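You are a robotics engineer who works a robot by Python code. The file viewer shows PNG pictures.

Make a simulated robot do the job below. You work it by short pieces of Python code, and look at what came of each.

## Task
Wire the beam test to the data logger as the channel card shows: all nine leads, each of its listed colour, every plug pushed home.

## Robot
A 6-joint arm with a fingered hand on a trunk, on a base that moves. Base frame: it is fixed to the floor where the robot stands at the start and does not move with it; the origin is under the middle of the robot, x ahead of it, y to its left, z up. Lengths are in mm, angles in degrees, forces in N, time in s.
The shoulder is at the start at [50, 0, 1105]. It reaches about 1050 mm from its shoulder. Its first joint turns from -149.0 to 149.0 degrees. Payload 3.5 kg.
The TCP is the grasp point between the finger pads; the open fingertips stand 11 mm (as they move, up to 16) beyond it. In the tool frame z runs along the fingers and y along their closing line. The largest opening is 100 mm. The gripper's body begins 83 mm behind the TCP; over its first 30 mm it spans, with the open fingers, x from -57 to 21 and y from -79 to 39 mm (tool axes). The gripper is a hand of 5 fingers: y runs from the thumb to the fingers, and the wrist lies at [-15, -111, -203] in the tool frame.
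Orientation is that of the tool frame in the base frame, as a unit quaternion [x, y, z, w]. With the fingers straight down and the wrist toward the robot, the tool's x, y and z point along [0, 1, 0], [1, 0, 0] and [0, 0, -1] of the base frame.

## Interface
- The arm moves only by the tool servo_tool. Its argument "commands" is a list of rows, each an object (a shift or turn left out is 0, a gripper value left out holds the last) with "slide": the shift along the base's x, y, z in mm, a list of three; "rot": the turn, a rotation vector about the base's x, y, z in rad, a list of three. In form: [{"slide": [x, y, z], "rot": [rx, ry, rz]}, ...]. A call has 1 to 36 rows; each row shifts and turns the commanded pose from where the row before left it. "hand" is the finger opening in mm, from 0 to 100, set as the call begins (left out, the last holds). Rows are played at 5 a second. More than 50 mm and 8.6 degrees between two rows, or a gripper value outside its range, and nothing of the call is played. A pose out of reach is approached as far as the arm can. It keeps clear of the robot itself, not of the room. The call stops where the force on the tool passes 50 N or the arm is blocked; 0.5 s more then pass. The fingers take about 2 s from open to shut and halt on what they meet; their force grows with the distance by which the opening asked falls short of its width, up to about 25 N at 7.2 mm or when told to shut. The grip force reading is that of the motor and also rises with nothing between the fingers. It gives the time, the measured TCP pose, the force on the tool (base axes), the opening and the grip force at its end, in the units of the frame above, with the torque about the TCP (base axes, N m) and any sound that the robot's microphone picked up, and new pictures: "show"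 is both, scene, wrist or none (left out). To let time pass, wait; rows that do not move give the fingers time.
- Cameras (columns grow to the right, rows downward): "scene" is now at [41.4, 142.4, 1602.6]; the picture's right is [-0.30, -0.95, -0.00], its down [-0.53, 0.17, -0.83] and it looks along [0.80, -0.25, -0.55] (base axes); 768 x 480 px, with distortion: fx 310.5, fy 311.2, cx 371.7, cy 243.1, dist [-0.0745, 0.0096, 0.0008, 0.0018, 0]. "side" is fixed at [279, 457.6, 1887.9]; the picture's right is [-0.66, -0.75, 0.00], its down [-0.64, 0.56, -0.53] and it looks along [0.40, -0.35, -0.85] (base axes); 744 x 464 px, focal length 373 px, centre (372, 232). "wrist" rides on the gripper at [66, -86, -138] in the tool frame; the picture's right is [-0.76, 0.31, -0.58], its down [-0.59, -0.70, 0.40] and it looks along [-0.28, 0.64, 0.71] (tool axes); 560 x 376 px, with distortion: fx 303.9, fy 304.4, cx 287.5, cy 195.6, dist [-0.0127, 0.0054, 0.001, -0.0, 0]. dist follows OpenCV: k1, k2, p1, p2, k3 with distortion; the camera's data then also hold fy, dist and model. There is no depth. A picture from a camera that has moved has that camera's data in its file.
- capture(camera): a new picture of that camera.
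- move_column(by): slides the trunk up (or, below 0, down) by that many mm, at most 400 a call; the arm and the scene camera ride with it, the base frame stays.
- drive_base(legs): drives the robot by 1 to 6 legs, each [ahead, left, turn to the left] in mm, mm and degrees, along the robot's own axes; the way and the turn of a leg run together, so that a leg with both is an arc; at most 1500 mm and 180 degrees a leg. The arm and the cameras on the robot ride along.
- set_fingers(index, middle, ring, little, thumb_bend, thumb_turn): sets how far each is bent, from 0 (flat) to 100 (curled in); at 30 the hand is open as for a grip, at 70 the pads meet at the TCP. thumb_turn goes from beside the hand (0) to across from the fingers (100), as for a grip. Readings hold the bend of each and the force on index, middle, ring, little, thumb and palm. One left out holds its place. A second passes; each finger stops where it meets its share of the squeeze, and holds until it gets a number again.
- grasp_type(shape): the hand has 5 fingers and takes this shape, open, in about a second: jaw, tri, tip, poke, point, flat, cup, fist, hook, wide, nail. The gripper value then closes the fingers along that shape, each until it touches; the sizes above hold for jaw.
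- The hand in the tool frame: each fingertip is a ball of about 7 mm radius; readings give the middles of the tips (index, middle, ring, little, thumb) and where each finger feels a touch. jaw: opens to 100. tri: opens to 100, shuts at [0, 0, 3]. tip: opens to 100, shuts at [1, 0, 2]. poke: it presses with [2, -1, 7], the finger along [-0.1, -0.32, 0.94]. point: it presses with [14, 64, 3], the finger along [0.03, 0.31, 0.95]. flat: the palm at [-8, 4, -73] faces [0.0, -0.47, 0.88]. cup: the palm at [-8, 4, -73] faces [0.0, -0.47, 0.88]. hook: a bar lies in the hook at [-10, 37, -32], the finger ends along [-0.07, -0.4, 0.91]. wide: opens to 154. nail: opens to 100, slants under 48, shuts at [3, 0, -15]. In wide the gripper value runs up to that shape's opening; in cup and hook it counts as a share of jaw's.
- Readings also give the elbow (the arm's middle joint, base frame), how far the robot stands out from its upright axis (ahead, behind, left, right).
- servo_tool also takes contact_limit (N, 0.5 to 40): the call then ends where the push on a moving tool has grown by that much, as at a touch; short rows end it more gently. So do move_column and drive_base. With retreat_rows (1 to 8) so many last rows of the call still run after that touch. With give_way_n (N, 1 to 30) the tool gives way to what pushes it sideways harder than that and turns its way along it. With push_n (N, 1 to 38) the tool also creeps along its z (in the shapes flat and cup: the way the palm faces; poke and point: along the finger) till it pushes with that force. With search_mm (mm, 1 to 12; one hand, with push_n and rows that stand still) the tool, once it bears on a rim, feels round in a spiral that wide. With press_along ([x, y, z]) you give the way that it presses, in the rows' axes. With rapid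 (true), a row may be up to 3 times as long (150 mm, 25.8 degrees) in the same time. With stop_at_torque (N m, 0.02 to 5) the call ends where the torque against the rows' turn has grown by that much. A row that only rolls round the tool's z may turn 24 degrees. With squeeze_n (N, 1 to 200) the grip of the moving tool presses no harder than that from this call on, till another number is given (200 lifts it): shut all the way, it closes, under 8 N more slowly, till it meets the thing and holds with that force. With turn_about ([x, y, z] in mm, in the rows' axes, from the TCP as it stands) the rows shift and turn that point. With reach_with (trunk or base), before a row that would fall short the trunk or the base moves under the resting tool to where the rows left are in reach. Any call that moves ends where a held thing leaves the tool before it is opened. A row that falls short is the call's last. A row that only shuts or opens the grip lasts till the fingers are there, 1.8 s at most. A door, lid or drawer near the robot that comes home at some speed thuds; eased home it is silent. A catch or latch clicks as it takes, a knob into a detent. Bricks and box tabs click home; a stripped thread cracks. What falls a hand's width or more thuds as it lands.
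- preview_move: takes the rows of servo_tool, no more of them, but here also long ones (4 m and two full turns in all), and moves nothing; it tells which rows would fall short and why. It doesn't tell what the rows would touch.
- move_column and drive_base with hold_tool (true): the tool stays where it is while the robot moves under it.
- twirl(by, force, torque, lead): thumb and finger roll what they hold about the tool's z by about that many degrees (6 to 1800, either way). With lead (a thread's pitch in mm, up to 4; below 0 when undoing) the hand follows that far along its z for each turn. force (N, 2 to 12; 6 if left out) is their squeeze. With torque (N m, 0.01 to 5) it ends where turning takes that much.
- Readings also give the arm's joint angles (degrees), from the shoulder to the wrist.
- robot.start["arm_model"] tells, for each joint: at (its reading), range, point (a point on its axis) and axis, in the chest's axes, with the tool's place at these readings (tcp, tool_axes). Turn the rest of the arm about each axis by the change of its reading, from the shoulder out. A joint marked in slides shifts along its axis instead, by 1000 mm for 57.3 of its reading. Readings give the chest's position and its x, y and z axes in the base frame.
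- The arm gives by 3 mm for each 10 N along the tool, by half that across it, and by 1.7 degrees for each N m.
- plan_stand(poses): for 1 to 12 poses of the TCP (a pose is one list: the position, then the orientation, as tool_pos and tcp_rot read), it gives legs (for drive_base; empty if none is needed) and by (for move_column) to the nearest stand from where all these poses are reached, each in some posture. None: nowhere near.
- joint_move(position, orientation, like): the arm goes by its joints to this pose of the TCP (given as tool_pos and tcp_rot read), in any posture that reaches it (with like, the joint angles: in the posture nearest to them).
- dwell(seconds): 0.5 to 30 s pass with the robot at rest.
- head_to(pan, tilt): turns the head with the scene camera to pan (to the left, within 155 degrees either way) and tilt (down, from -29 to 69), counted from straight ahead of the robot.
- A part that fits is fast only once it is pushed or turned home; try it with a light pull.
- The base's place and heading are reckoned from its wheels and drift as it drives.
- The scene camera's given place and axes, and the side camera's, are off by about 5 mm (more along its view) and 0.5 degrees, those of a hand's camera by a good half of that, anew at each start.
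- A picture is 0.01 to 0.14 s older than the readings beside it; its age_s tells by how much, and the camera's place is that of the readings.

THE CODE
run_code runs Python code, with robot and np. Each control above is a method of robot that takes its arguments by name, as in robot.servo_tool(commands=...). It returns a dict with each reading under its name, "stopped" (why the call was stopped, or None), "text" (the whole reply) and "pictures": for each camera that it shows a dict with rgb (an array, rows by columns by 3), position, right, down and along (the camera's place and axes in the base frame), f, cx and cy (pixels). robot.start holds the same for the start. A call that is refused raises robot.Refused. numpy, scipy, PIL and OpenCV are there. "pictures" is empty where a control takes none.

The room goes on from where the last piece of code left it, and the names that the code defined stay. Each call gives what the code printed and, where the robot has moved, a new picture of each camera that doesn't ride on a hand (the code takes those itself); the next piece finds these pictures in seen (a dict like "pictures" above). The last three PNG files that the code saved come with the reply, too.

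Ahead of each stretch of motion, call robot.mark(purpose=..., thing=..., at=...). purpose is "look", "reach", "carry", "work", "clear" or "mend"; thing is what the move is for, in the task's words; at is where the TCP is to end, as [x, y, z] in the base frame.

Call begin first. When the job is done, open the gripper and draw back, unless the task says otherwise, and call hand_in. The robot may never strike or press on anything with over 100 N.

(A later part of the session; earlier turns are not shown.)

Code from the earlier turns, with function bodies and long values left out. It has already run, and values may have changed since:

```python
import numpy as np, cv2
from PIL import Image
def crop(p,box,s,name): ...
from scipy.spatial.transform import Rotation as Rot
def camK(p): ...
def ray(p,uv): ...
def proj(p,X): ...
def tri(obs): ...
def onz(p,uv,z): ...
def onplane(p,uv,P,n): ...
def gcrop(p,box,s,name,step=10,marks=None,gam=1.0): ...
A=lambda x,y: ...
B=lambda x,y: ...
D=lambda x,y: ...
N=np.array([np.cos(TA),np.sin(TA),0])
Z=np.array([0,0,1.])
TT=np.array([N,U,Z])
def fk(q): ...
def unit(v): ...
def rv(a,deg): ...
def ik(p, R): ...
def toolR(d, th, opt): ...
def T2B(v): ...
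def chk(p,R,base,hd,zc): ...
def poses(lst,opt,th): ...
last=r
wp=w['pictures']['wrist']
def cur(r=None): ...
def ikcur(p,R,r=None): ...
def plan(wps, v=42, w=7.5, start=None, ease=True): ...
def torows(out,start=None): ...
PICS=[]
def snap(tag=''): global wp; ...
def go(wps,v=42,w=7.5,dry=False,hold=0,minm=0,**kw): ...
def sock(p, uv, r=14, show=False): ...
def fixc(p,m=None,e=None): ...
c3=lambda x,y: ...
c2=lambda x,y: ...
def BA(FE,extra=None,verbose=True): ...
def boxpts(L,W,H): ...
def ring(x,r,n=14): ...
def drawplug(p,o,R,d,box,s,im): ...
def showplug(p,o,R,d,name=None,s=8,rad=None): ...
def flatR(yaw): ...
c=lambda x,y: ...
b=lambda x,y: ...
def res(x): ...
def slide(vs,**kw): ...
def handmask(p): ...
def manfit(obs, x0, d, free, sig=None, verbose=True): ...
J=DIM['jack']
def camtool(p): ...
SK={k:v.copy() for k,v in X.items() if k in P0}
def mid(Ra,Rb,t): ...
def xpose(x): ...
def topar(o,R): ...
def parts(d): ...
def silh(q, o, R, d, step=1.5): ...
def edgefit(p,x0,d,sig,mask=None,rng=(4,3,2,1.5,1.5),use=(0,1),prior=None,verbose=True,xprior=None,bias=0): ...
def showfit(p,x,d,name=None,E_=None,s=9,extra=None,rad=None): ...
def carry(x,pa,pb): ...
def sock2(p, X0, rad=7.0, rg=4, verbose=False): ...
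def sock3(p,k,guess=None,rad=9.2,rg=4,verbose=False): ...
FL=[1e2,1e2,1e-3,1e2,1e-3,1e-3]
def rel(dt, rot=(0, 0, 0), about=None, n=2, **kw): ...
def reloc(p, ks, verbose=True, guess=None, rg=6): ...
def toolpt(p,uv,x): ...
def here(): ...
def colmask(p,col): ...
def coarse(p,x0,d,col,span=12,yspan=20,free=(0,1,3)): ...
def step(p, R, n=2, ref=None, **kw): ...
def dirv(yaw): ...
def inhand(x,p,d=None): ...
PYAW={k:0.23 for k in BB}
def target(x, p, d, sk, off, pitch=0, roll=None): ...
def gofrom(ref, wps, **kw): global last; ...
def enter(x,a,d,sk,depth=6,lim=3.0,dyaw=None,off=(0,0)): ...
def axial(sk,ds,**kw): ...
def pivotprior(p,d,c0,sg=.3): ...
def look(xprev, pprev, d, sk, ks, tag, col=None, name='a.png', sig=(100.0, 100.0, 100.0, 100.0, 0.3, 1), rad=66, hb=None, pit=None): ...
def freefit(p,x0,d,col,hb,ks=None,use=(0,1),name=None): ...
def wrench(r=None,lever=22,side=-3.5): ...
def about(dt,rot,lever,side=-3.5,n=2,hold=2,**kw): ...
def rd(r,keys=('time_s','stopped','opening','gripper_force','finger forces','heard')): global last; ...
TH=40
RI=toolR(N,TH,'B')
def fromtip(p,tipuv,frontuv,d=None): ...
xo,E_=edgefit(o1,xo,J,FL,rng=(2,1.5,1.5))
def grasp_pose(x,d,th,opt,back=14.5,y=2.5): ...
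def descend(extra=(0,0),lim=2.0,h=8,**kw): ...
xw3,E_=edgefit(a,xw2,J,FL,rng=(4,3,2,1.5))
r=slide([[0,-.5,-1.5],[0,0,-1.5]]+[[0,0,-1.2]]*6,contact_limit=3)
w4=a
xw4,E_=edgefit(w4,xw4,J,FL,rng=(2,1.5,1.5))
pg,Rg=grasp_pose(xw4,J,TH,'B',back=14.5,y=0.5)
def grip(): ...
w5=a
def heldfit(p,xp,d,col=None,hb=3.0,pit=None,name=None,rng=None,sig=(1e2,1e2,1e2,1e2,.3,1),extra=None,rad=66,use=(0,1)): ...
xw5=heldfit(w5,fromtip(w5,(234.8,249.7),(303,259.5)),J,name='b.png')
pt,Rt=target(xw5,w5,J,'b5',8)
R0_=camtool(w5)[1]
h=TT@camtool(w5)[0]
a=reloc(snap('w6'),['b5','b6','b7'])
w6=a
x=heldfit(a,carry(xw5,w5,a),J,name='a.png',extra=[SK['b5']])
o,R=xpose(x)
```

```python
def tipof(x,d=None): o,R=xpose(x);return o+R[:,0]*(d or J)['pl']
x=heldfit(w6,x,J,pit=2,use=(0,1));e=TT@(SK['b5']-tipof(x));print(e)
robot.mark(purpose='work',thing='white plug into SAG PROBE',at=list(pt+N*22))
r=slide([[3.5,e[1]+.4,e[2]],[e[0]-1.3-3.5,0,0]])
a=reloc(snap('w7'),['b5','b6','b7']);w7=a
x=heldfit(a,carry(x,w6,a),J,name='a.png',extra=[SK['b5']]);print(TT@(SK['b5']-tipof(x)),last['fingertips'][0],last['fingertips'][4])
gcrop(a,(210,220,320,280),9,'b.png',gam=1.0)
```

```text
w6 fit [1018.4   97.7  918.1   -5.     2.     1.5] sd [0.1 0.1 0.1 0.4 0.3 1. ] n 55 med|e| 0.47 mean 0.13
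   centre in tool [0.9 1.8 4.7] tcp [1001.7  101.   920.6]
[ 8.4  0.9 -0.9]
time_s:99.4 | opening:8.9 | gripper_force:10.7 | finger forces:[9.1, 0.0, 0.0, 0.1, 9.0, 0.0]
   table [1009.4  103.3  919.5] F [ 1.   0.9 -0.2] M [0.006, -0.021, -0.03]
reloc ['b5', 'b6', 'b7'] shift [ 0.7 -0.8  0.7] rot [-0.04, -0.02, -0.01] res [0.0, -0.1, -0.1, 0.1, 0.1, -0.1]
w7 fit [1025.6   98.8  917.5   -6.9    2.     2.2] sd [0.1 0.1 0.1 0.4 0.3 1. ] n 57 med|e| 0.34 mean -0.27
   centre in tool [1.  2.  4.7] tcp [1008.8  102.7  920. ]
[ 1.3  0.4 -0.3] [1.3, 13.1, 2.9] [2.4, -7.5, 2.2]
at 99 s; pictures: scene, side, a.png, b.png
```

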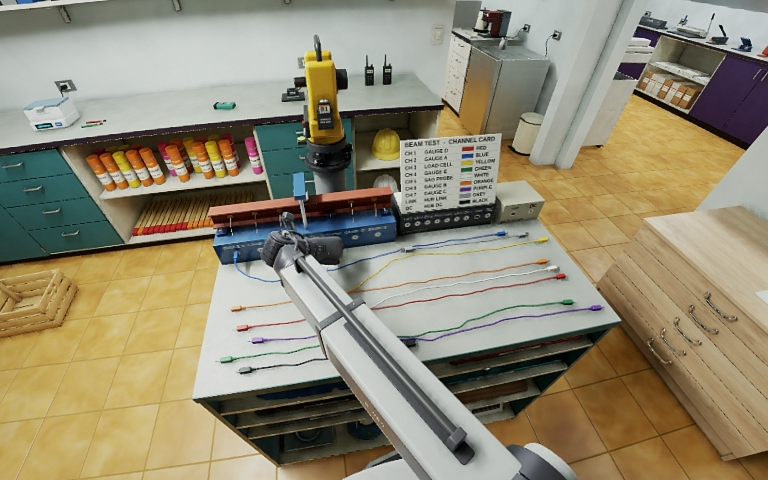

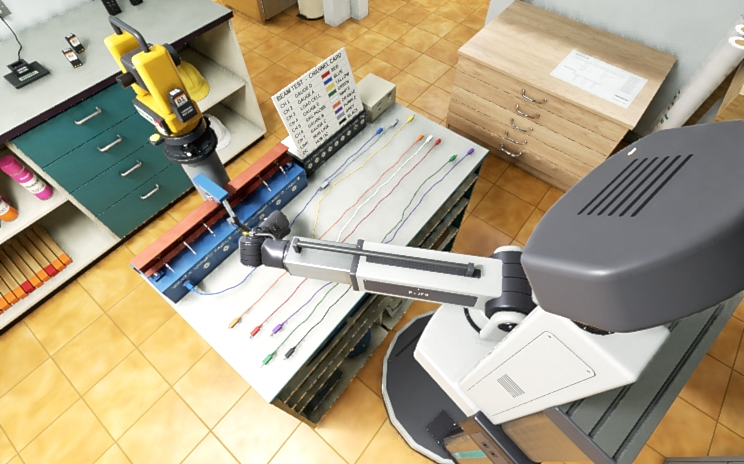

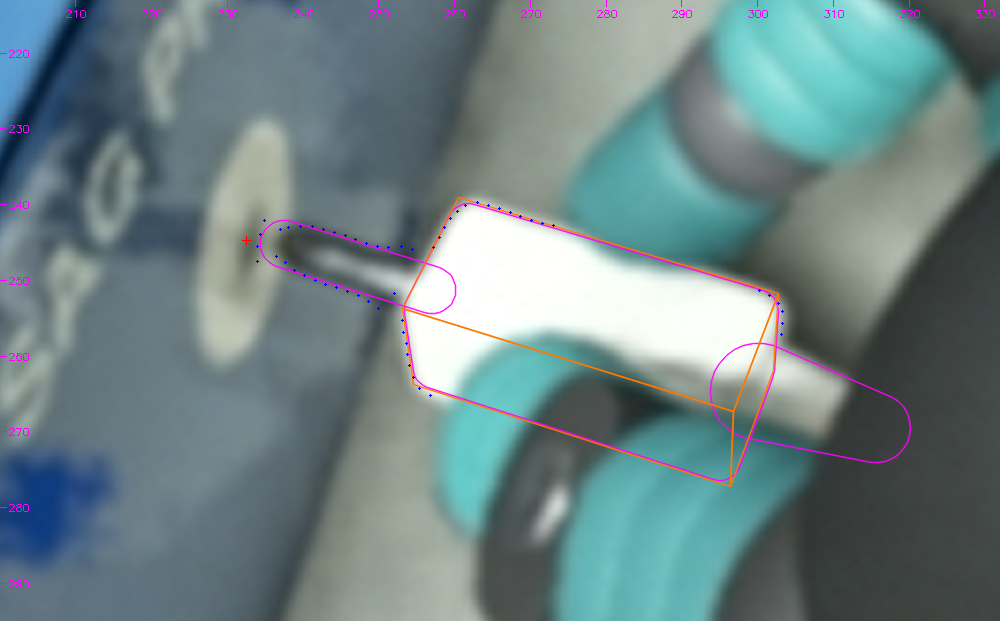

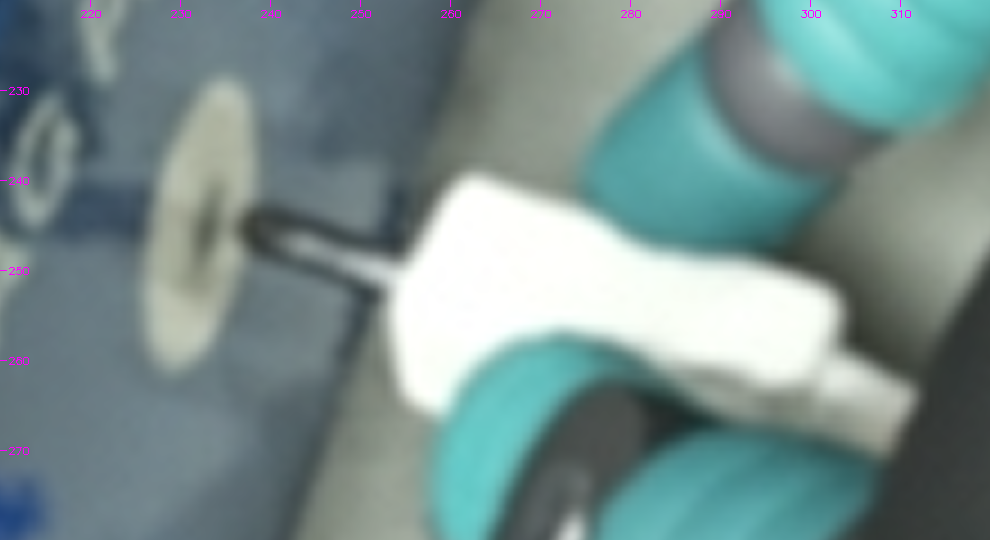

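```python
r=slide([[.8,.8,.6]]+[[1.5,0,0]]*4,contact_limit=2.5)
a=reloc(snap('w8'),['b5','b6','b7']);w8=a
x=heldfit(a,carry(x,w7,a),J,name='a.png',extra=[SK['b5']],use=(0,));print(TT@(SK['b5']-tipof(x)),last['fingertips'][0],last['fingertips'][4])
gcrop(a,(210,220,320,280),9,'b.png',gam=1.0)
```

```text
time_s:101.1 | stopped:stopped in row 5: the force on the tool chan | opening:7.4 | gripper_force:15.1 | finger forces:[13.7, 0.0, 0.0, 0.1, 11.5, 0.0]
   table [1012.6  102.1  920.9] F [-2.  -1.5  0.2] M [-0.02, 0.004, -0.1]
reloc ['b5', 'b6', 'b7'] shift [-0.8 -0.8  0.1] rot [-0.0, 0.01, -0.02] res [-0.0, -0.0, 0.0, -0.0, -0.0, 0.0]
w8 fit [1030.8   98.8  917.8   -3.1    2.1    2.1] sd [0.1 0.2 0.1 0.6 0.3 1. ] n 26 med|e| 0.16 mean -0.09
   centre in tool [1.5 2.2 5.2] tcp [1013.3  102.1  920.3]
[-4.  -0.6 -0.7] [4.1, 11.6, 2.9] [2.0, -9.4, 2.6]
at 101 s; pictures: scene, side, a.png, b.png
```

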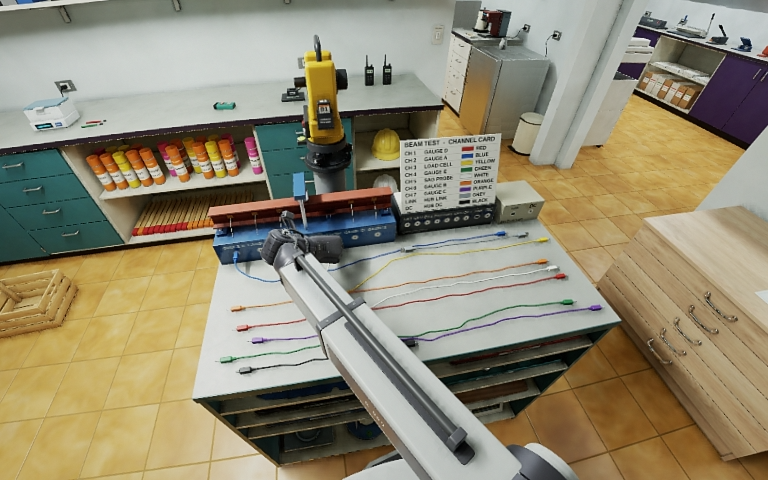

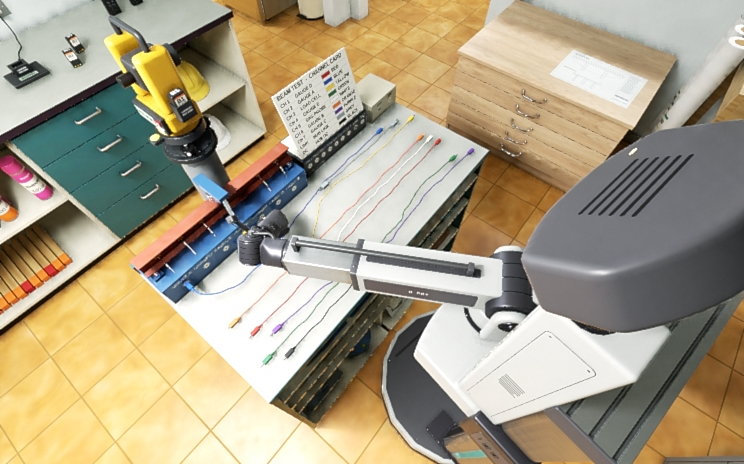

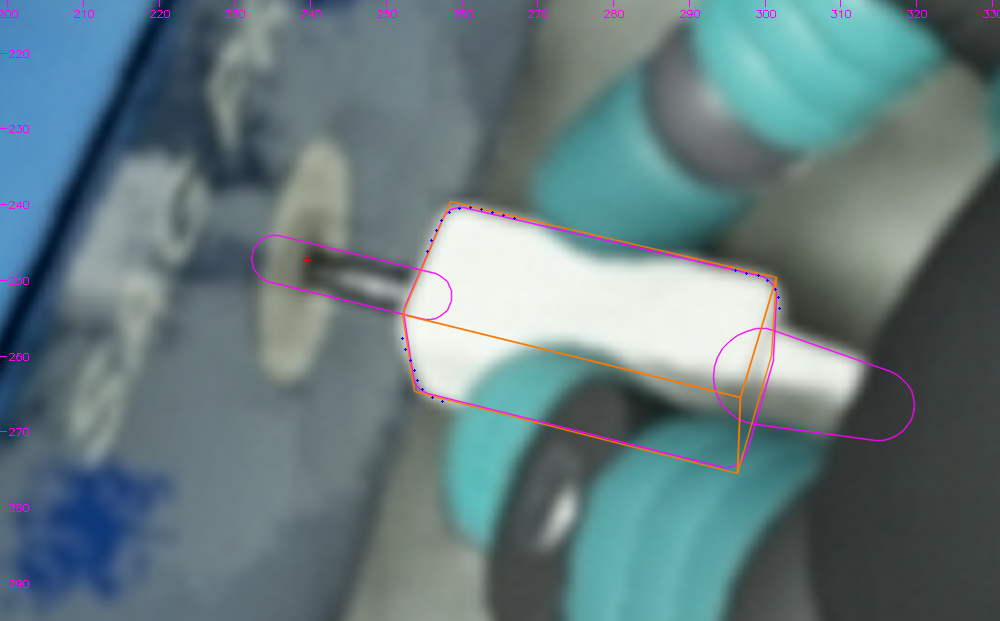

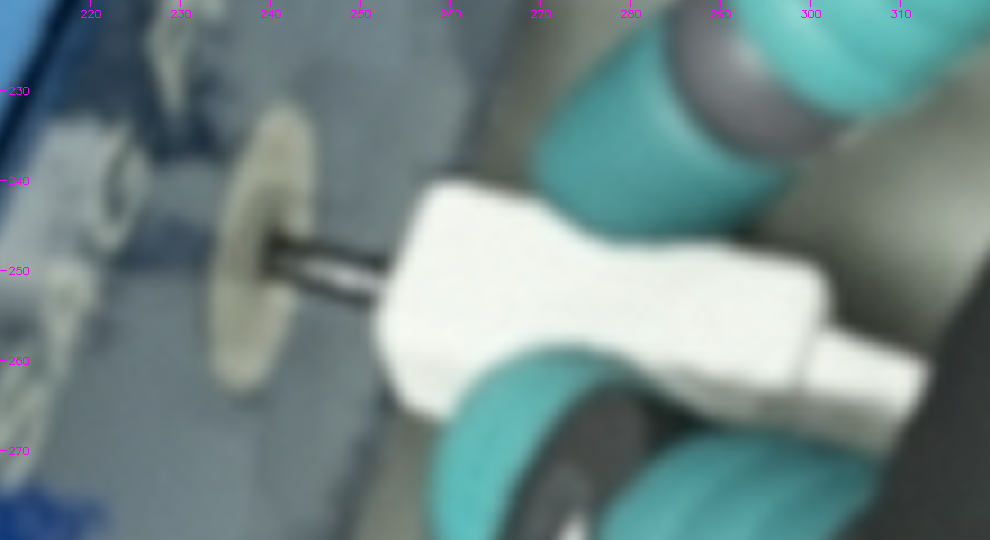

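```python
def pushhome(sk,first=9,second=7,more=2.0,fmax=23,lever=22,side=-3,tag='p',maxn=5,d=None):
    ims=[];snapd=False;steps=[first,second]+[more]*maxn;corr=np.zeros(3);ax=TT@dirv(PYAW[sk])
    for i,s_ in enumerate(steps):
        n=max(1,int(np.ceil(s_/2.4)))
        rows=[ax*s_/n+(corr if j==0 else 0) for j in range(n)]+[np.zeros(3)]
        r=robot.servo_tool(commands=[{'slide':[float(v) for v in T2B(q)]} for q in rows]);rd(r);F,C=wrench(r,lever-4,side)
        print('   tips',r['fingertips'][0],r['fingertips'][4])
        a=snap(tag);ims.append(gcrop(a,(215,220,335,285),4.5,None))
        if r.get('heard'): snapd=True;break
        if r['stopped'] or -F[0]>fmax: break
        corr=np.array([0,np.clip(F[1]+1.0*np.sign(side)*-1*min(1,-F[0]/8),-4,4)*.25,np.clip(F[2],-4,4)*.25])
    while len(ims)%2: ims.append(ims[0]*0)
    Image.fromarray(np.vstack([np.hstack(ims[i:i+2]) for i in range(0,len(ims),2)])).save('b.png')
    return snapd,F
ok,F=pushhome('b5',maxn=3);print(ok,F)
```

```text
time_s:102.4 | opening:7.9 | gripper_force:25.1 | finger forces:[24.1, 0.0, 0.1, 0.0, 21.8, 0.0]
   F [-9.3 -1.9  1.4] couple at mouth [-51.  -2.  23.]
   tips [0.9, 12.4, 2.5] [0.1, -6.9, 1.8]
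time_s:103.6 | opening:7.2 | gripper_force:24.4 | finger forces:[23.5, 0.1, 0.1, 0.0, 20.9, 0.0] | heard:snap
   F [-10.9  -2.4   0.5] couple at mouth [-64.  20.  -3.]
   tips [0.6, 14.2, 3.3] [-0.2, -7.6, 1.2]
True [-10.9  -2.4   0.5]
at 104 s; pictures: scene, side, b.png
```

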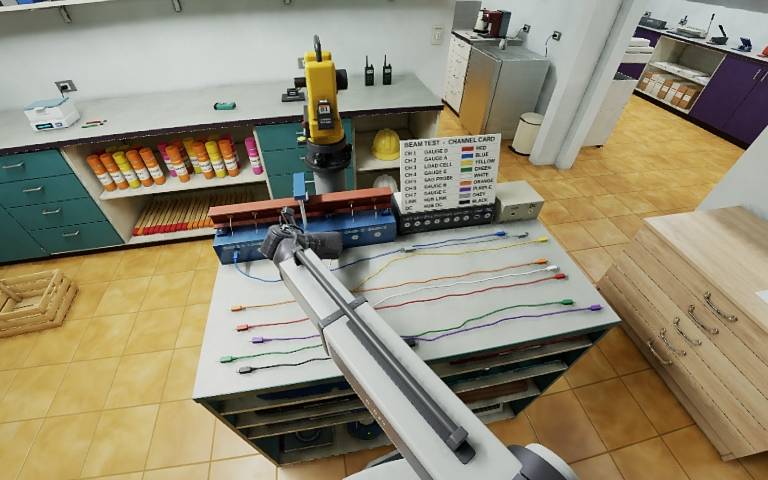

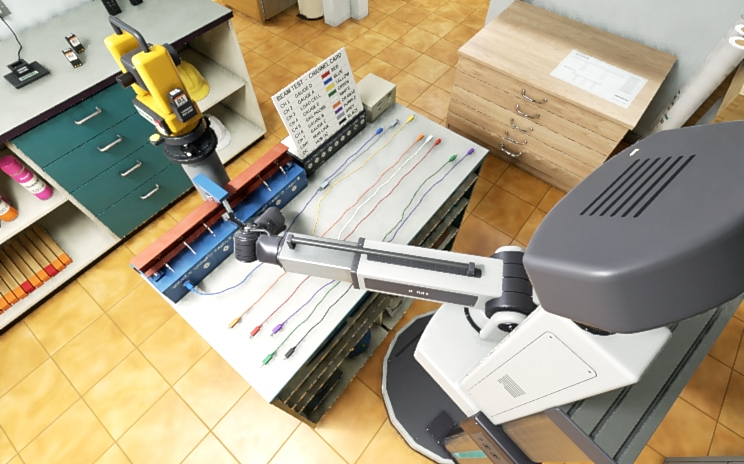

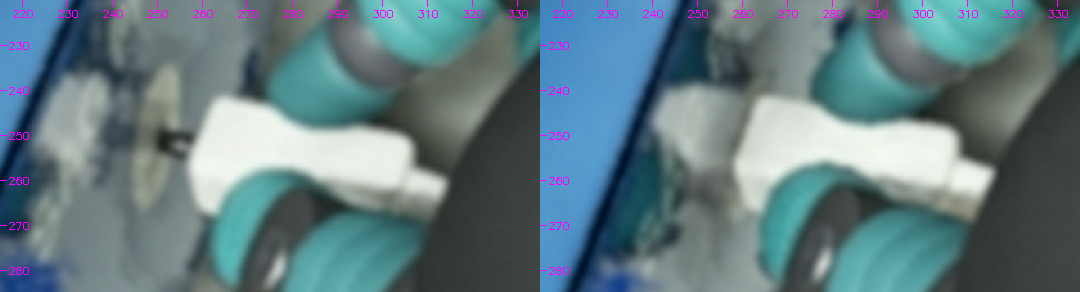

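```python
def release(F,thing,op=22):
    robot.mark(purpose='clear',thing=thing,at=list(cur()[0]+T2B([-8,0,25])))
    b_=float(np.clip(-F[0]/1.7,0,9))
    return slide([[-b_*.6,0,0],[-b_*.4,0,0],[0,0,0],[0,0,0]],hand=op)
release(F,'white lead, left plug')
h=here();Rc=cur()[1]
pg,Rg=grasp_pose(xo+[1.5,0,0,0,0,0],J,TH,'B')
robot.mark(purpose='reach',thing='orange lead, left plug',at=list(pg))
go([(T2B(h+[-4,0,22]),Rc),(T2B([960,190,985]),mid(Rc,Rg,.35)),(pg+T2B([5,-25,55]),mid(Rc,Rg,.95)),(pg+Z*14,Rg)])
def seeplug(tag,x0,col,ks,d=None,name='a.png',span=8,yspan=15):
    d=d or J;a=snap(tag)
    if ks: a=reloc(a,ks)
    x=coarse(a,x0,d,col,span=span,yspan=yspan) if col else x0
    x,E_=edgefit(a,x,d,FL,rng=(2,1.5,1.5) if col else (4,3,2,1.5));showfit(a,x,d,name,E_,rad=66);inhand(x,a,d);return x,a
xo,o2=seeplug('o2',xo,'orange',['b2','b3'])
```

```text
time_s:104.9 | opening:26.6 | gripper_force:0.1 | finger forces:[0.0, 0.0, 0.0, 0.0, 0.1, 0.0]
   table [1024.5  102.8  919.6] F [ 0.6 -0.7  0.3] M [0.012, 0.008, 0.03]
time_s:108.3 | opening:22.6 | gripper_force:0.1 | finger forces:[0.0, 0.1, 0.0, 0.1, 0.0, 0.0]
   table [866.1 374.1 895.2] err [-0.5  0.8 -0.8] [-0.2 -0.3  0.1] F [ 0.   0.1 -0.3]
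reloc ['b2', 'b3'] shift [0.3 0.8 0.7] rot [-0.0, -0.03, 0.03] res [-0.0, 0.0, 0.0, -0.0]
o2 fit [867.7 390.6 877.7  90.1  -0.    0. ] sd [0.1 0.1 0.  0.2 0.  0. ] n 70 med|e| 0.25 mean -0.17
   centre in tool [-8.3  1.  17.8] tcp [866.7 372.3 896.6]
at 108 s; pictures: scene, side, a.png
```

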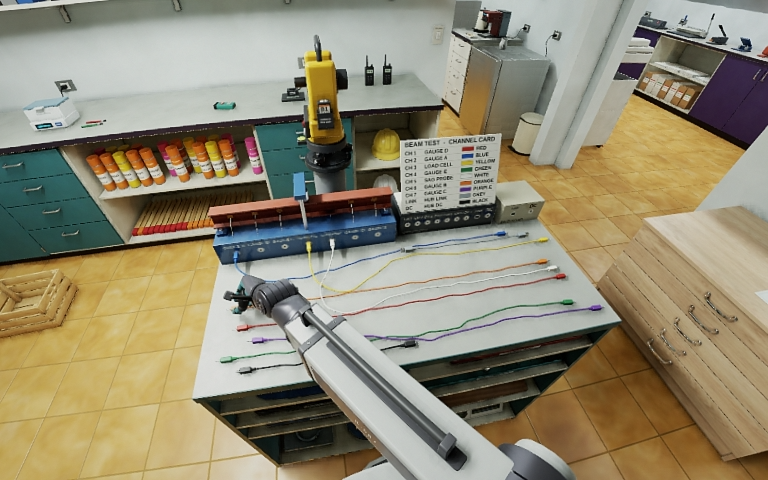

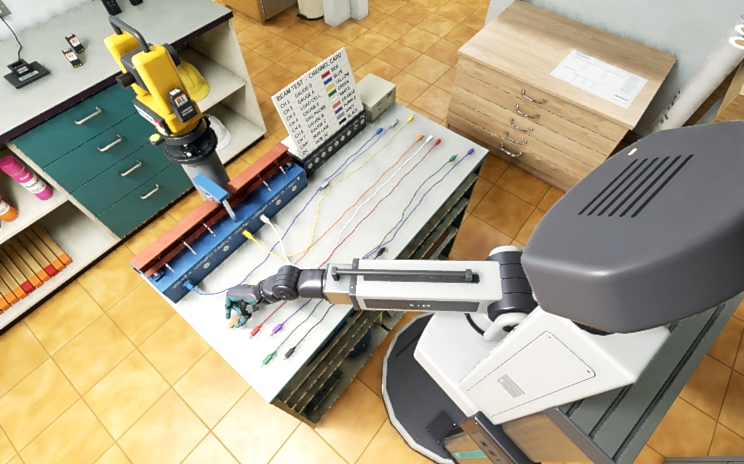

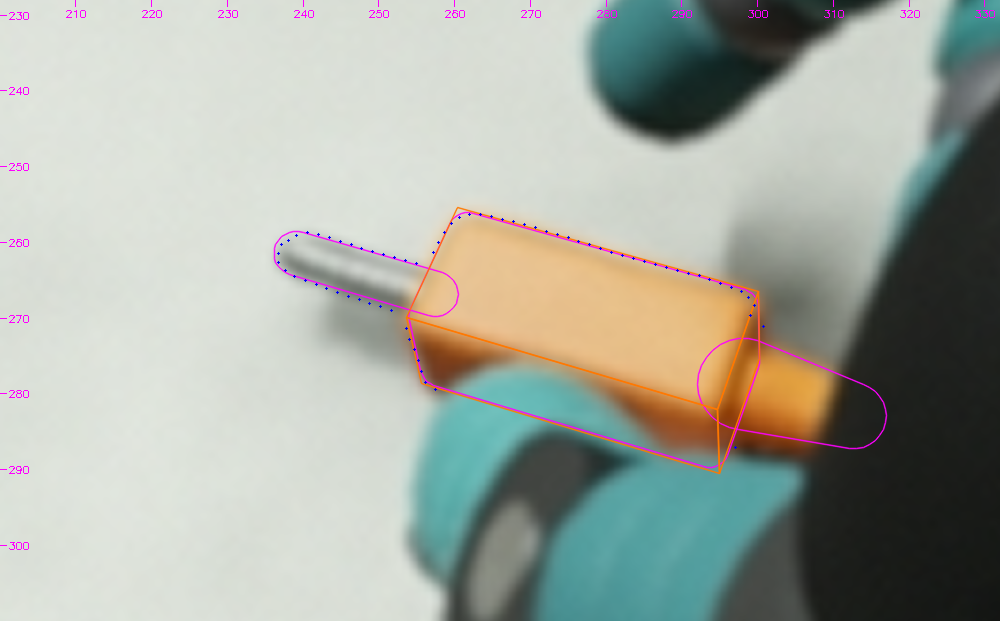

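```python
def down(x,a,d,th,opt,back=14.5,y=2.0,z=881.8):
    pg,Rg=grasp_pose(x,d,th,opt,back,y);pg[2]=z;tp,tR=camtool(a);dd=pg-tp;w_=Rot.from_matrix(Rg@tR.T).as_rotvec()
    hz=dd*[1,1,0];vz=dd*[0,0,1];n=3 if np.linalg.norm(w_)>.12 else 2
    wl=[1./n]*n+[0,0,0];wz=[.36/n]*n+[.3,.22,.12]
    rows=[{'slide':[float(v) for v in hz*i+vz*j],'rot':[float(v) for v in w_*i]} for i,j in zip(wl,wz)]
    r=robot.servo_tool(commands=rows,contact_limit=7);rd(r);print('   moved',TT@dd,'F',TT@np.array(r['force']),r.get('touch'));return r
r=down(xo,o2,J,TH,'B')
if not r['stopped']:
    grip()
    o3=reloc(snap('o3'),['b2','b3']);xo3=heldfit(o3,xo,J,'orange',name='b.png')
```

```text
time_s:109.8 | opening:22.2 | gripper_force:0.0 | finger forces:[0.1, 0.0, 0.1, 0.0, 2.5, 0.0]
   moved [ -0.9   1.9 -14.8] F [-0.4 -0.8  1.6] [None, None, None, None, [-4.9, -19.3, 10.9]]
time_s:111.5 | opening:9.0 | gripper_force:11.3 | finger forces:[9.3, 0.1, 0.0, 0.0, 9.5, 0.0]
   table [866.8 373.4 880.6] F [-1.  -0.1  0.5] M [0.0, 0.0, -0.02]
[1.4, 13.7, 2.7] [1.2, -9.0, 2.0] [[0.7, 8.2, 3.3], None, None, None, [1.2, -3.9, 3.2]]
reloc ['b2', 'b3'] shift [ 1.2 -0.4  0.8] rot [-0.0, -0.04, 0.0] res [0.0, 0.0, -0.0, -0.0]
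o3 fit [866.7 389.4 878.8  92.4  -0.1   0.2] sd [0.1 0.1 0.1 0.3 0.3 0.9] n 65 med|e| 0.27 mean -0.22
   centre in tool [0.2 1.6 4.1] tcp [865.7 373.3 881.9]
at 112 s; pictures: scene, side, b.png
```

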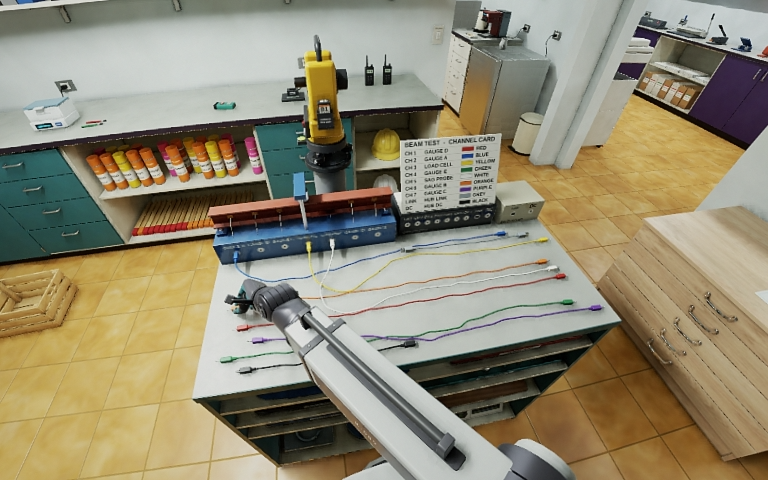

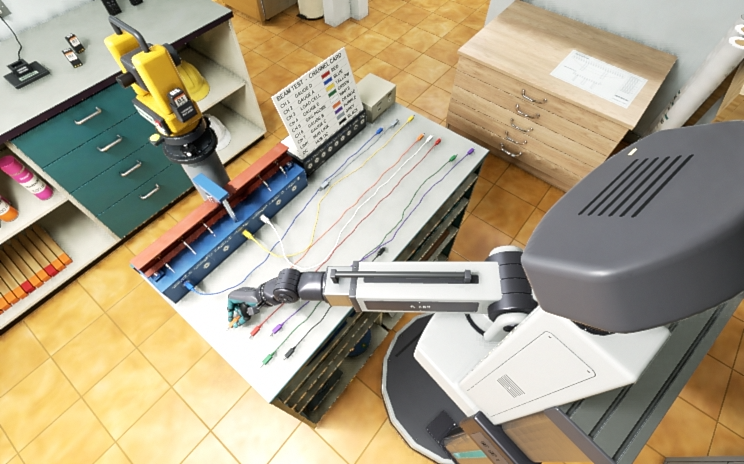

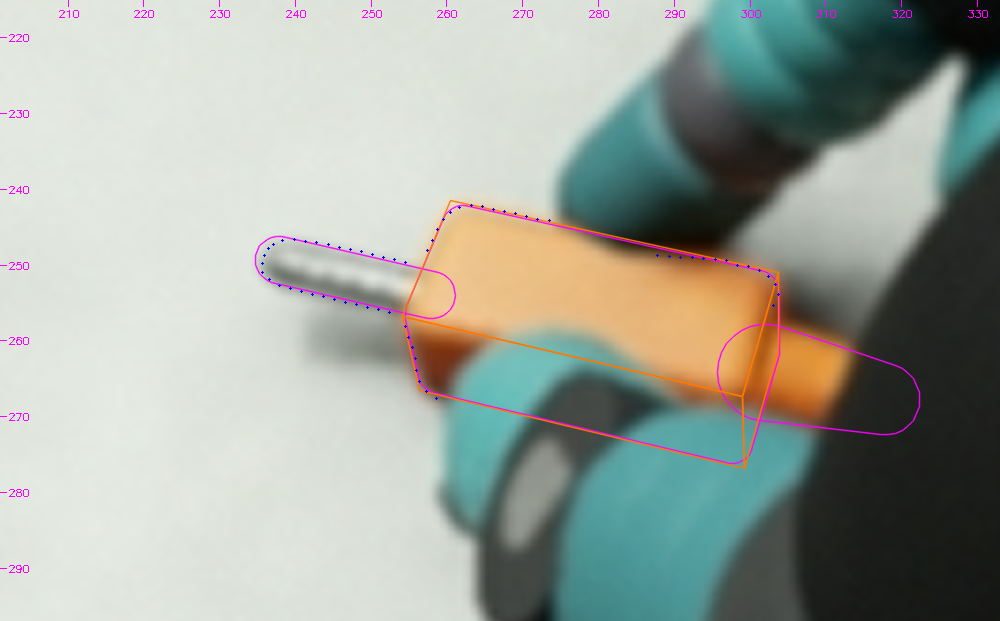

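```python
def atsock(tag,x,pprev,d,sk,ks,col,pit=None,hb=3.0,use=(0,1),name='a.png'):
    a=reloc(snap(tag),ks);x=heldfit(a,carry(x,pprev,a),d,col,hb=hb,pit=pit,name=name,extra=[SK[sk]],use=use);e=TT@(SK[sk]-tipof(x,d))
    print('   to socket',e,'tips',last['fingertips'][0],last['fingertips'][4]);return x,a,e
def tomouth(e,gap=1.3):
    d=e[0]-gap;return slide([[d*.5,e[1],e[2]],[d*.5,0,0]])
pt,Rt=target(xo3,o3,J,'b2',8);R0_=camtool(o3)[1];h=TT@camtool(o3)[0]
robot.mark(purpose='carry',thing='orange lead, left plug to GAUGE B',at=list(pt))
gofrom(o3,[(T2B(h+[1,0,16]),R0_),(T2B([915,345,950]),mid(R0_,Rt,.55)),(pt+T2B([-20,2,12]),mid(R0_,Rt,.97)),(pt,Rt)],v=35,w=7.5)
x,a,e=atsock('o4',xo3,o3,J,'b2',['b2','b3'],'orange',pit=.7,name='c.png')
robot.mark(purpose='work',thing='orange plug into GAUGE B',at=list(pt+N*22))
tomouth(e)
x,a,e=atsock('o5',x,a,J,'b2',['b2','b3'],'orange');gcrop(a,(210,220,320,280),9,'b.png')
```

```text
time_s:115.1 | opening:6.1 | gripper_force:11.4 | finger forces:[11.0, 0.0, 0.1, 0.1, 10.7, 0.1]
   table [1001.9  316.9  918.9] err [ 0.2  2.8 -1.8] [ 0.2 -0.4 -0.3] F [ 0.2 -0.  -0.5]
reloc ['b2', 'b3'] shift [-1.1 -0.7  1. ] rot [-0.03, 0.0, -0.03] res [-0.0, 0.0, 0.0, -0.0]
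o4 fit [1018.4  313.9  916.7   -3.     0.7    0.7] sd [0.1 0.1 0.1 0.3 0.3 0.9] n 58 med|e| 0.35 mean -0.3
   centre in tool [0.9 0.6 4.7] tcp [1001.4  315.4  919.5]
   to socket [ 7.4 -0.6  0.8] tips [0.6, 12.0, 2.8] [2.2, -10.1, 3.2]
time_s:116.2 | opening:6.1 | gripper_force:11.6 | finger forces:[10.7, 0.1, 0.0, 0.0, 10.8, 0.0]
   table [1008.6  316.1  921.3] F [ 0.  -0.4 -1.6] M [-0.015, -0.028, 0.02]
reloc ['b2', 'b3'] shift [-0.5 -1.5 -0. ] rot [-0.01, 0.01, -0.03] res [-0.0, -0.0, 0.0, 0.0]
o5 fit [1025.5  313.5  918.2   -3.4    0.7    1.4] sd [0.1 0.1 0.1 0.3 0.3 1. ] n 61 med|e| 0.27 mean -0.24
   centre in tool [1.3 0.6 5. ] tcp [1008.1  315.1  921. ]
   to socket [ 0.4 -0.  -0.7] tips [0.6, 12.0, 2.8] [2.2, -10.1, 3.2]
at 116 s; pictures: scene, side, c.png, a.png, b.png
```

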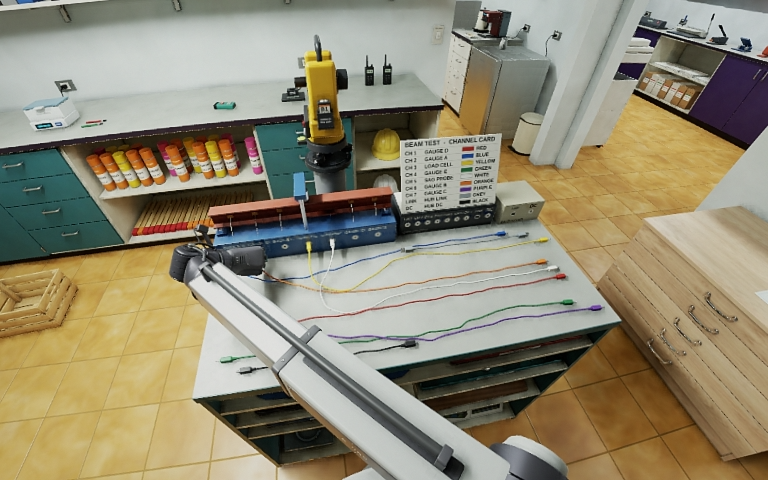

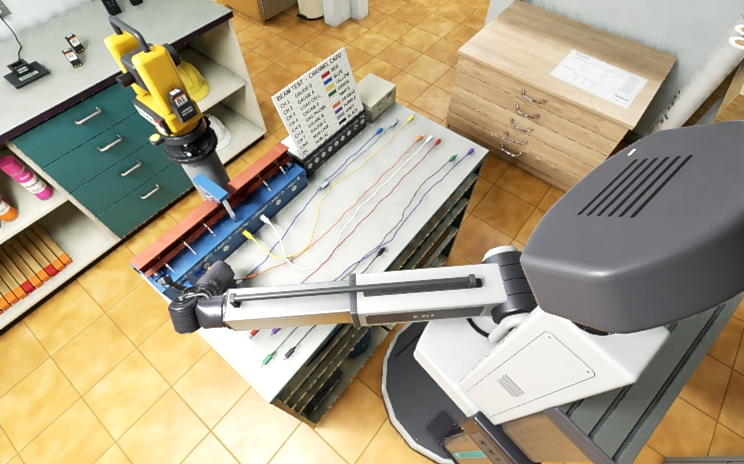

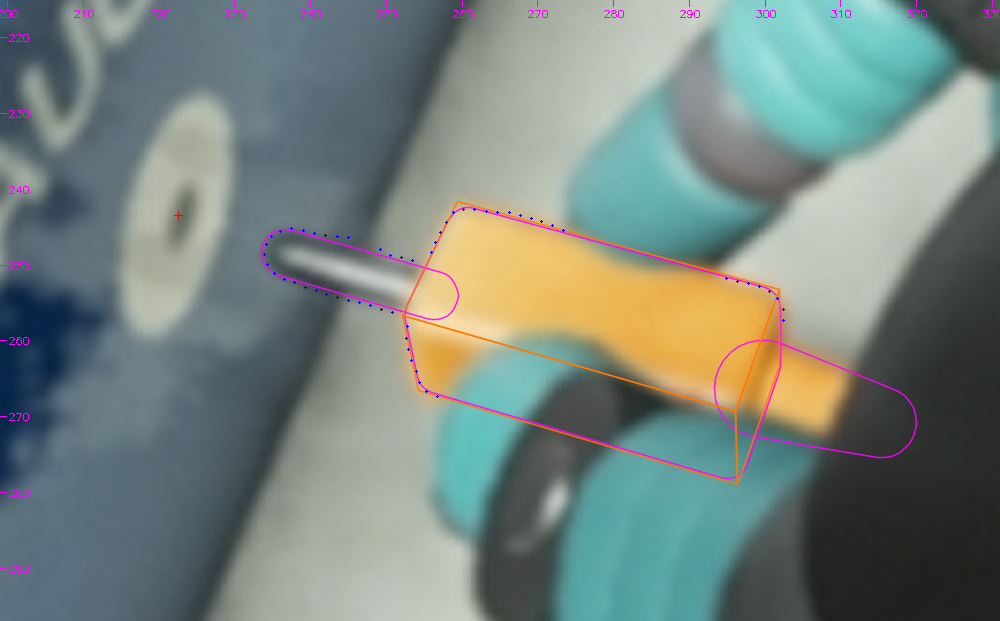

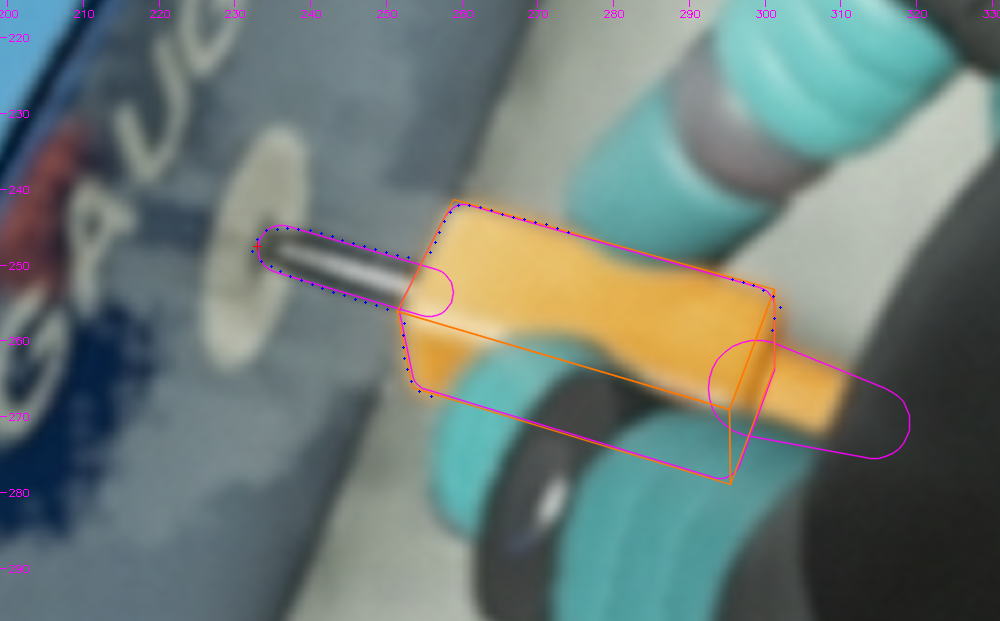

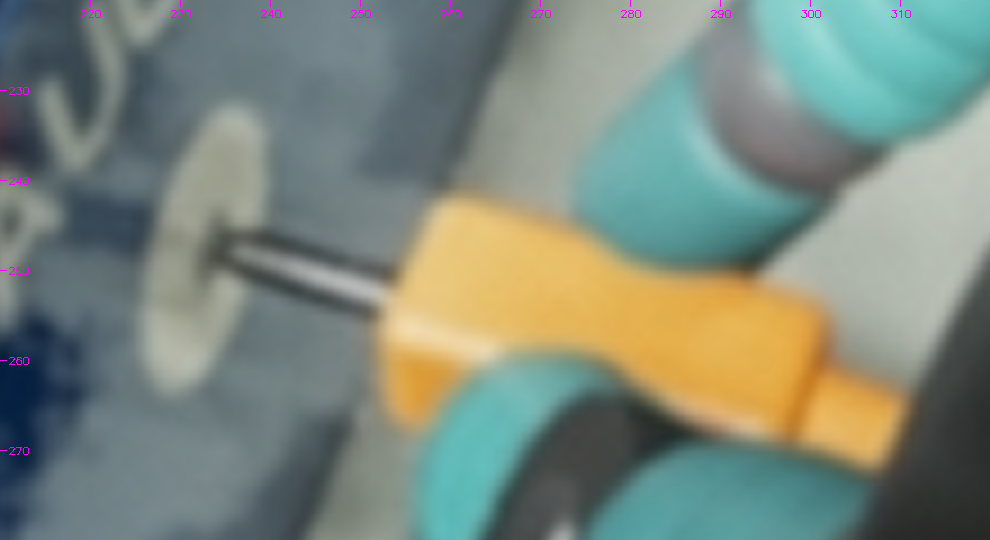

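```python
def slidein(e,depth=4.5):
    d=e[0]+depth;return slide([[min(.6,max(e[0],0)),e[1],e[2]]]+[[(d-min(.6,max(e[0],0)))/3,0,0]]*3,contact_limit=2.5)
slidein(e)
x,a,e=atsock('o6',x,a,J,'b2',['b2','b3'],'orange',use=(0,));gcrop(a,(210,220,320,280),9,'c.png')
if e[0]<-2.5 and np.hypot(e[1],e[2])<2.2:
    ok,F=pushhome('b2',maxn=3);print(ok,F)
```

```text
time_s:120.9 | opening:6.1 | gripper_force:11.5 | finger forces:[10.9, 0.0, 0.1, 0.1, 9.9, 0.1]
   table [1013.   315.4  920. ] F [-1.  -0.7  0.4] M [0.006, -0.021, -0.03]
reloc ['b2', 'b3'] shift [-0.4 -2.  -0.1] rot [-0.01, 0.0, -0.02] res [0.0, -0.0, 0.0, 0.0]
o6 fit [1028.8  313.4  917.9   -2.1    0.7    1.9] sd [0.1 0.2 0.1 0.6 0.3 1. ] n 34 med|e| 0.21 mean 0.0
   centre in tool [0.7 0.2 4.5] tcp [1012.2  314.2  920.7]
   to socket [-3.  -0.2 -0.4] tips [0.5, 10.3, 3.0] [1.0, -10.8, 3.0]
time_s:122.3 | opening:4.7 | gripper_force:24.4 | finger forces:[23.8, 0.0, 0.0, 0.0, 23.8, 0.0]
   F [-4.1  0.5  0.8] couple at mouth [ -8. -47.  14.]
   tips [0.5, 10.3, 3.0] [0.2, -9.1, 3.7]
time_s:123.4 | opening:5.3 | gripper_force:25.3 | finger forces:[23.6, 0.0, 0.0, 0.0, 23.8, 0.0] | heard:snap
   F [-8.5  1.   1.7] couple at mouth [  8.  35. -42.]
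   tips [0.9, 12.6, 3.6] [0.4, -7.7, 2.2]
True [-8.5  1.   1.7]
at 123 s; pictures: scene, side, a.png, c.png, b.png
```

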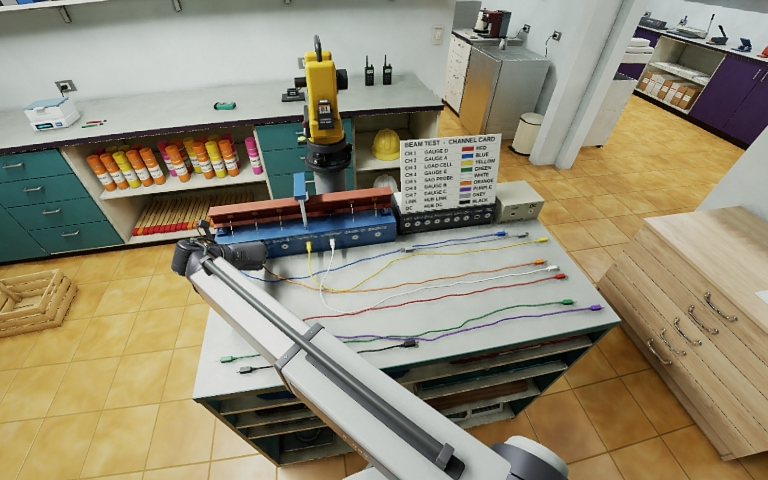

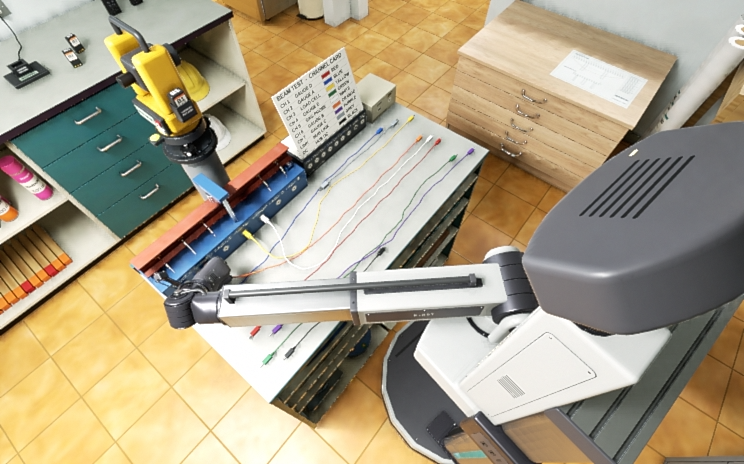

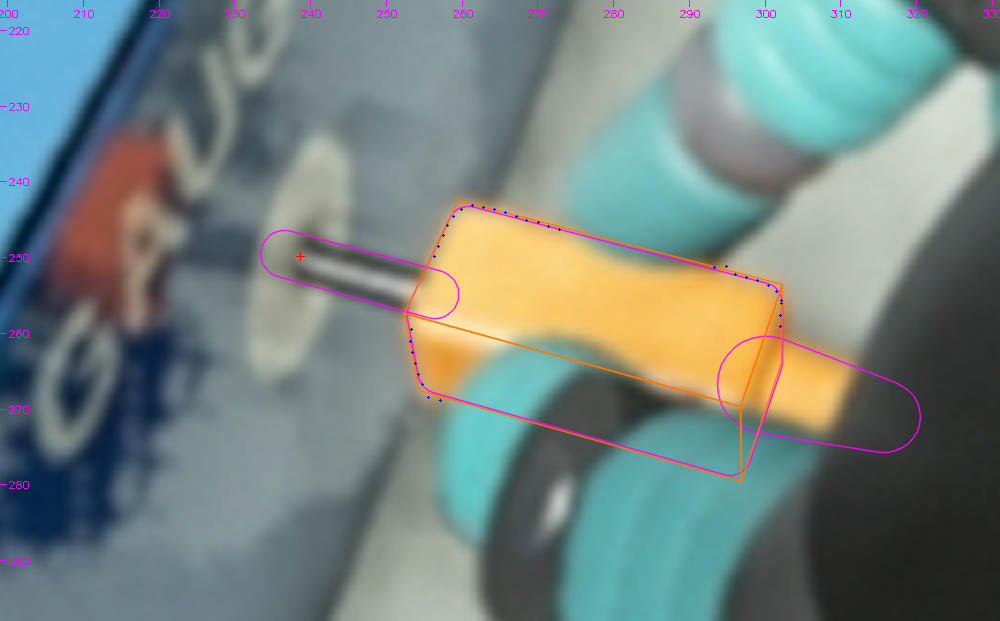

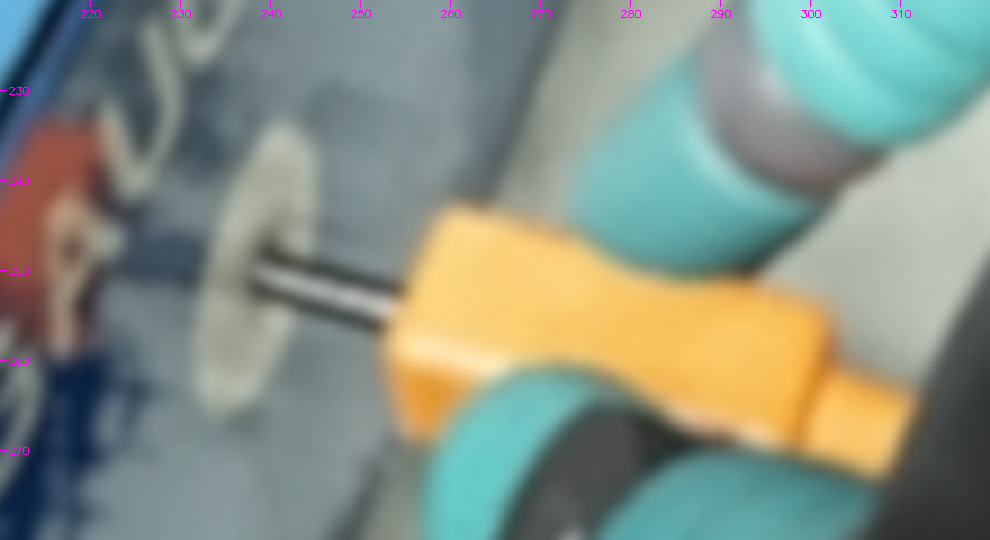

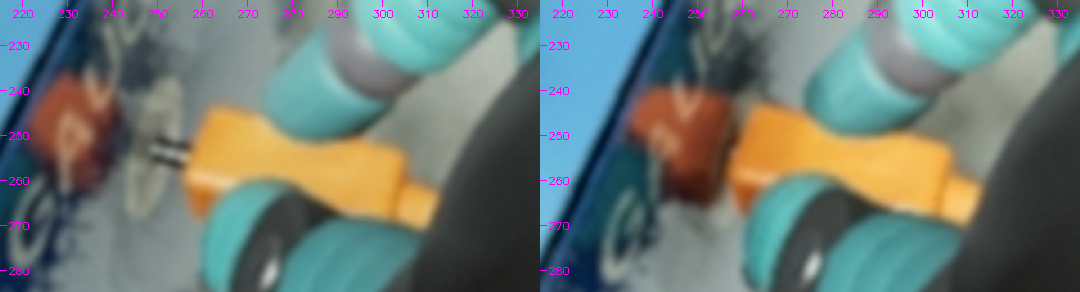

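```python
def gapfit(p,d,sk,ks,col,name='a.png',roll=0):
    a=reloc(p,ks) if ks else p;x0=np.r_[TT@SK[sk]+[-.5,0,0],PYAW[sk],0,roll]
    x,E_=edgefit(a,x0,d,[1e2,1e2,.2,3,1.5,6],use=(0,),rng=(3,2,1.5,1.5));print('   gap',sk,round((TT@SK[sk])[0]-x[0],1),'side',round(x[1]-(TT@SK[sk])[1],1))
    if name: showfit(a,x,d,name,E_,rad=60)
    return x
gapfit(wp,J,'b2',['b3'],'orange')
pw=[p for p in PICS if p['tag']=='p'][1];gapfit(pw,J,'b5',['b6','b7'],None,'b.png')
def chkT(p,R,n,u,zc): return chk(p,R,T2B([n,u,0]),-.3,zc)
PL={'redL':[803,367,90],'purL':[761,326,90],'grL':[722,398,90],'purR':[686,-593,-90],'grR':[719,-525,-90],'redR':[806,-560,-90],'bkR':[685,-62,-90]}
ps=[]
for k,(n,u,yw) in PL.items():
    p,R=grasp_pose([n,u,877.6,yw,0,0],J,TH,'B' if yw>0 else 'A');ps.append((k,p,R))
for k in('b3','b6','b7'): ps.append((k,SK[k]-N*8+Z*3,RI))
for k in('ch1','ch7','ch4'): ps.append((k,SK[k]-N*8+Z*3,toolR(N,45,'A')))
print(TT@np.array(last['chest position']))
for sel in(['redL','purL','grL','b3','b6','b7'],['redL','b6'],['redL','purL','grL','b3','b6','b7','purR','grR','ch7','ch4','redR','ch1']):
    res=sorted([(round(float(min(chkT(p,R,n,u,zc)[0] for k,p,R in ps if k in sel)),1),n,u,zc) for n in range(140,290,15) for u in range(-300,100,20) for zc in(1104,1204)],reverse=True);print(res[:8])
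for k,p,R in ps: print(k,*chkT(p,R,275.5,-50,1104)[::2],*chkT(p,R,275.5,-50,1210)[::2])
```

```text
reloc ['b3'] shift [-1.5 -0.2 -0.2] rot [-0.0, 0.02, -0.02] res [0.0, 0.0]
p fit [1039.1  312.6  917.7   -0.2   -0.4   -3.1] sd [0.1 0.2 0.2 0.9 1.3 2.9] n 26 med|e| 0.12 mean 0.02
   gap b2 1.2 side -0.0
reloc ['b6', 'b7'] shift [ 1.  -1.2 -0.3] rot [0.03, -0.01, 0.04] res [0.0, -0.1, -0.1, 0.1]
p fit [1041.1   97.5  917.7   -0.8    0.1    3.8] sd [0.1 0.2 0.2 1.6 1.4 3.4] n 22 med|e| 0.1 mean -0.09
   gap b5 0.1 side 0.0
[ 274.9  -49.1 1104.5]
[(8.0, 155, 0, 1204), (7.6, 170, -20, 1204), (7.3, 215, -100, 1204), (7.2, 230, -120, 1204), (7.1, 200, -80, 1204), (6.9, 245, -140, 1204), (6.6, 185, -60, 1204), (6.6, 140, 40, 1204)]
[(33.2, 215, -180, 1104), (33.1, 200, -160, 1104), (32.0, 230, -180, 1104), (31.9, 230, -200, 1104), (31.5, 245, -200, 1104), (31.5, 215, -200, 1104), (31.3, 185, -140, 1104), (31.2, 215, -160, 1104)]
[(5.1, 200, -60, 1204), (3.7, 200, -80, 1204), (3.0, 185, -80, 1204), (2.5, 170, -80, 1104), (2.0, 200, -40, 1204), (1.8, 185, -60, 1204), (1.1, 215, -60, 1204), (0.8, 170, -60, 1104)]
redL -7.190406800315749 458.2879108723516 2.48411669319877 487.31695760989413
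purL -26.226273828279087 401.1695345497519 -15.272946485091317 434.03571670230485
grL -20.415332327364265 418.6056483317138 -9.88562542101191 450.20072938371976
purR -2.608700910765845 472.03562201229335 5.4364194558128185 496.17553704657143
grR -14.405658450863065 436.63807173275165 -5.743740420048328 462.62872889760797
redR 13.64917830009754 520.8184624056063 20.97269302025288 542.7931520362622
bkR -64.89335842216919 285.1463932929227 -52.09642611005541 323.5444339235077
b3 27.905293681060925 700.2035957410137 21.04072830278824 713.819311617187
b6 38.161358898379774 600.4732558858743 29.670258586509135 616.29709412552
b7 33.803344120422246 581.2923681175095 33.58091028306785 597.6262325521532
ch1 35.24436179792292 635.3499007820958 26.734964332415643 649.0436124039842
ch7 26.248661945414597 724.6155231670687 19.243727405376603 736.6521796801165
ch4 30.31166971644791 673.7812133231663 22.587660019582586 686.7093736274278
at 123 s; pictures: a.png, b.png
```

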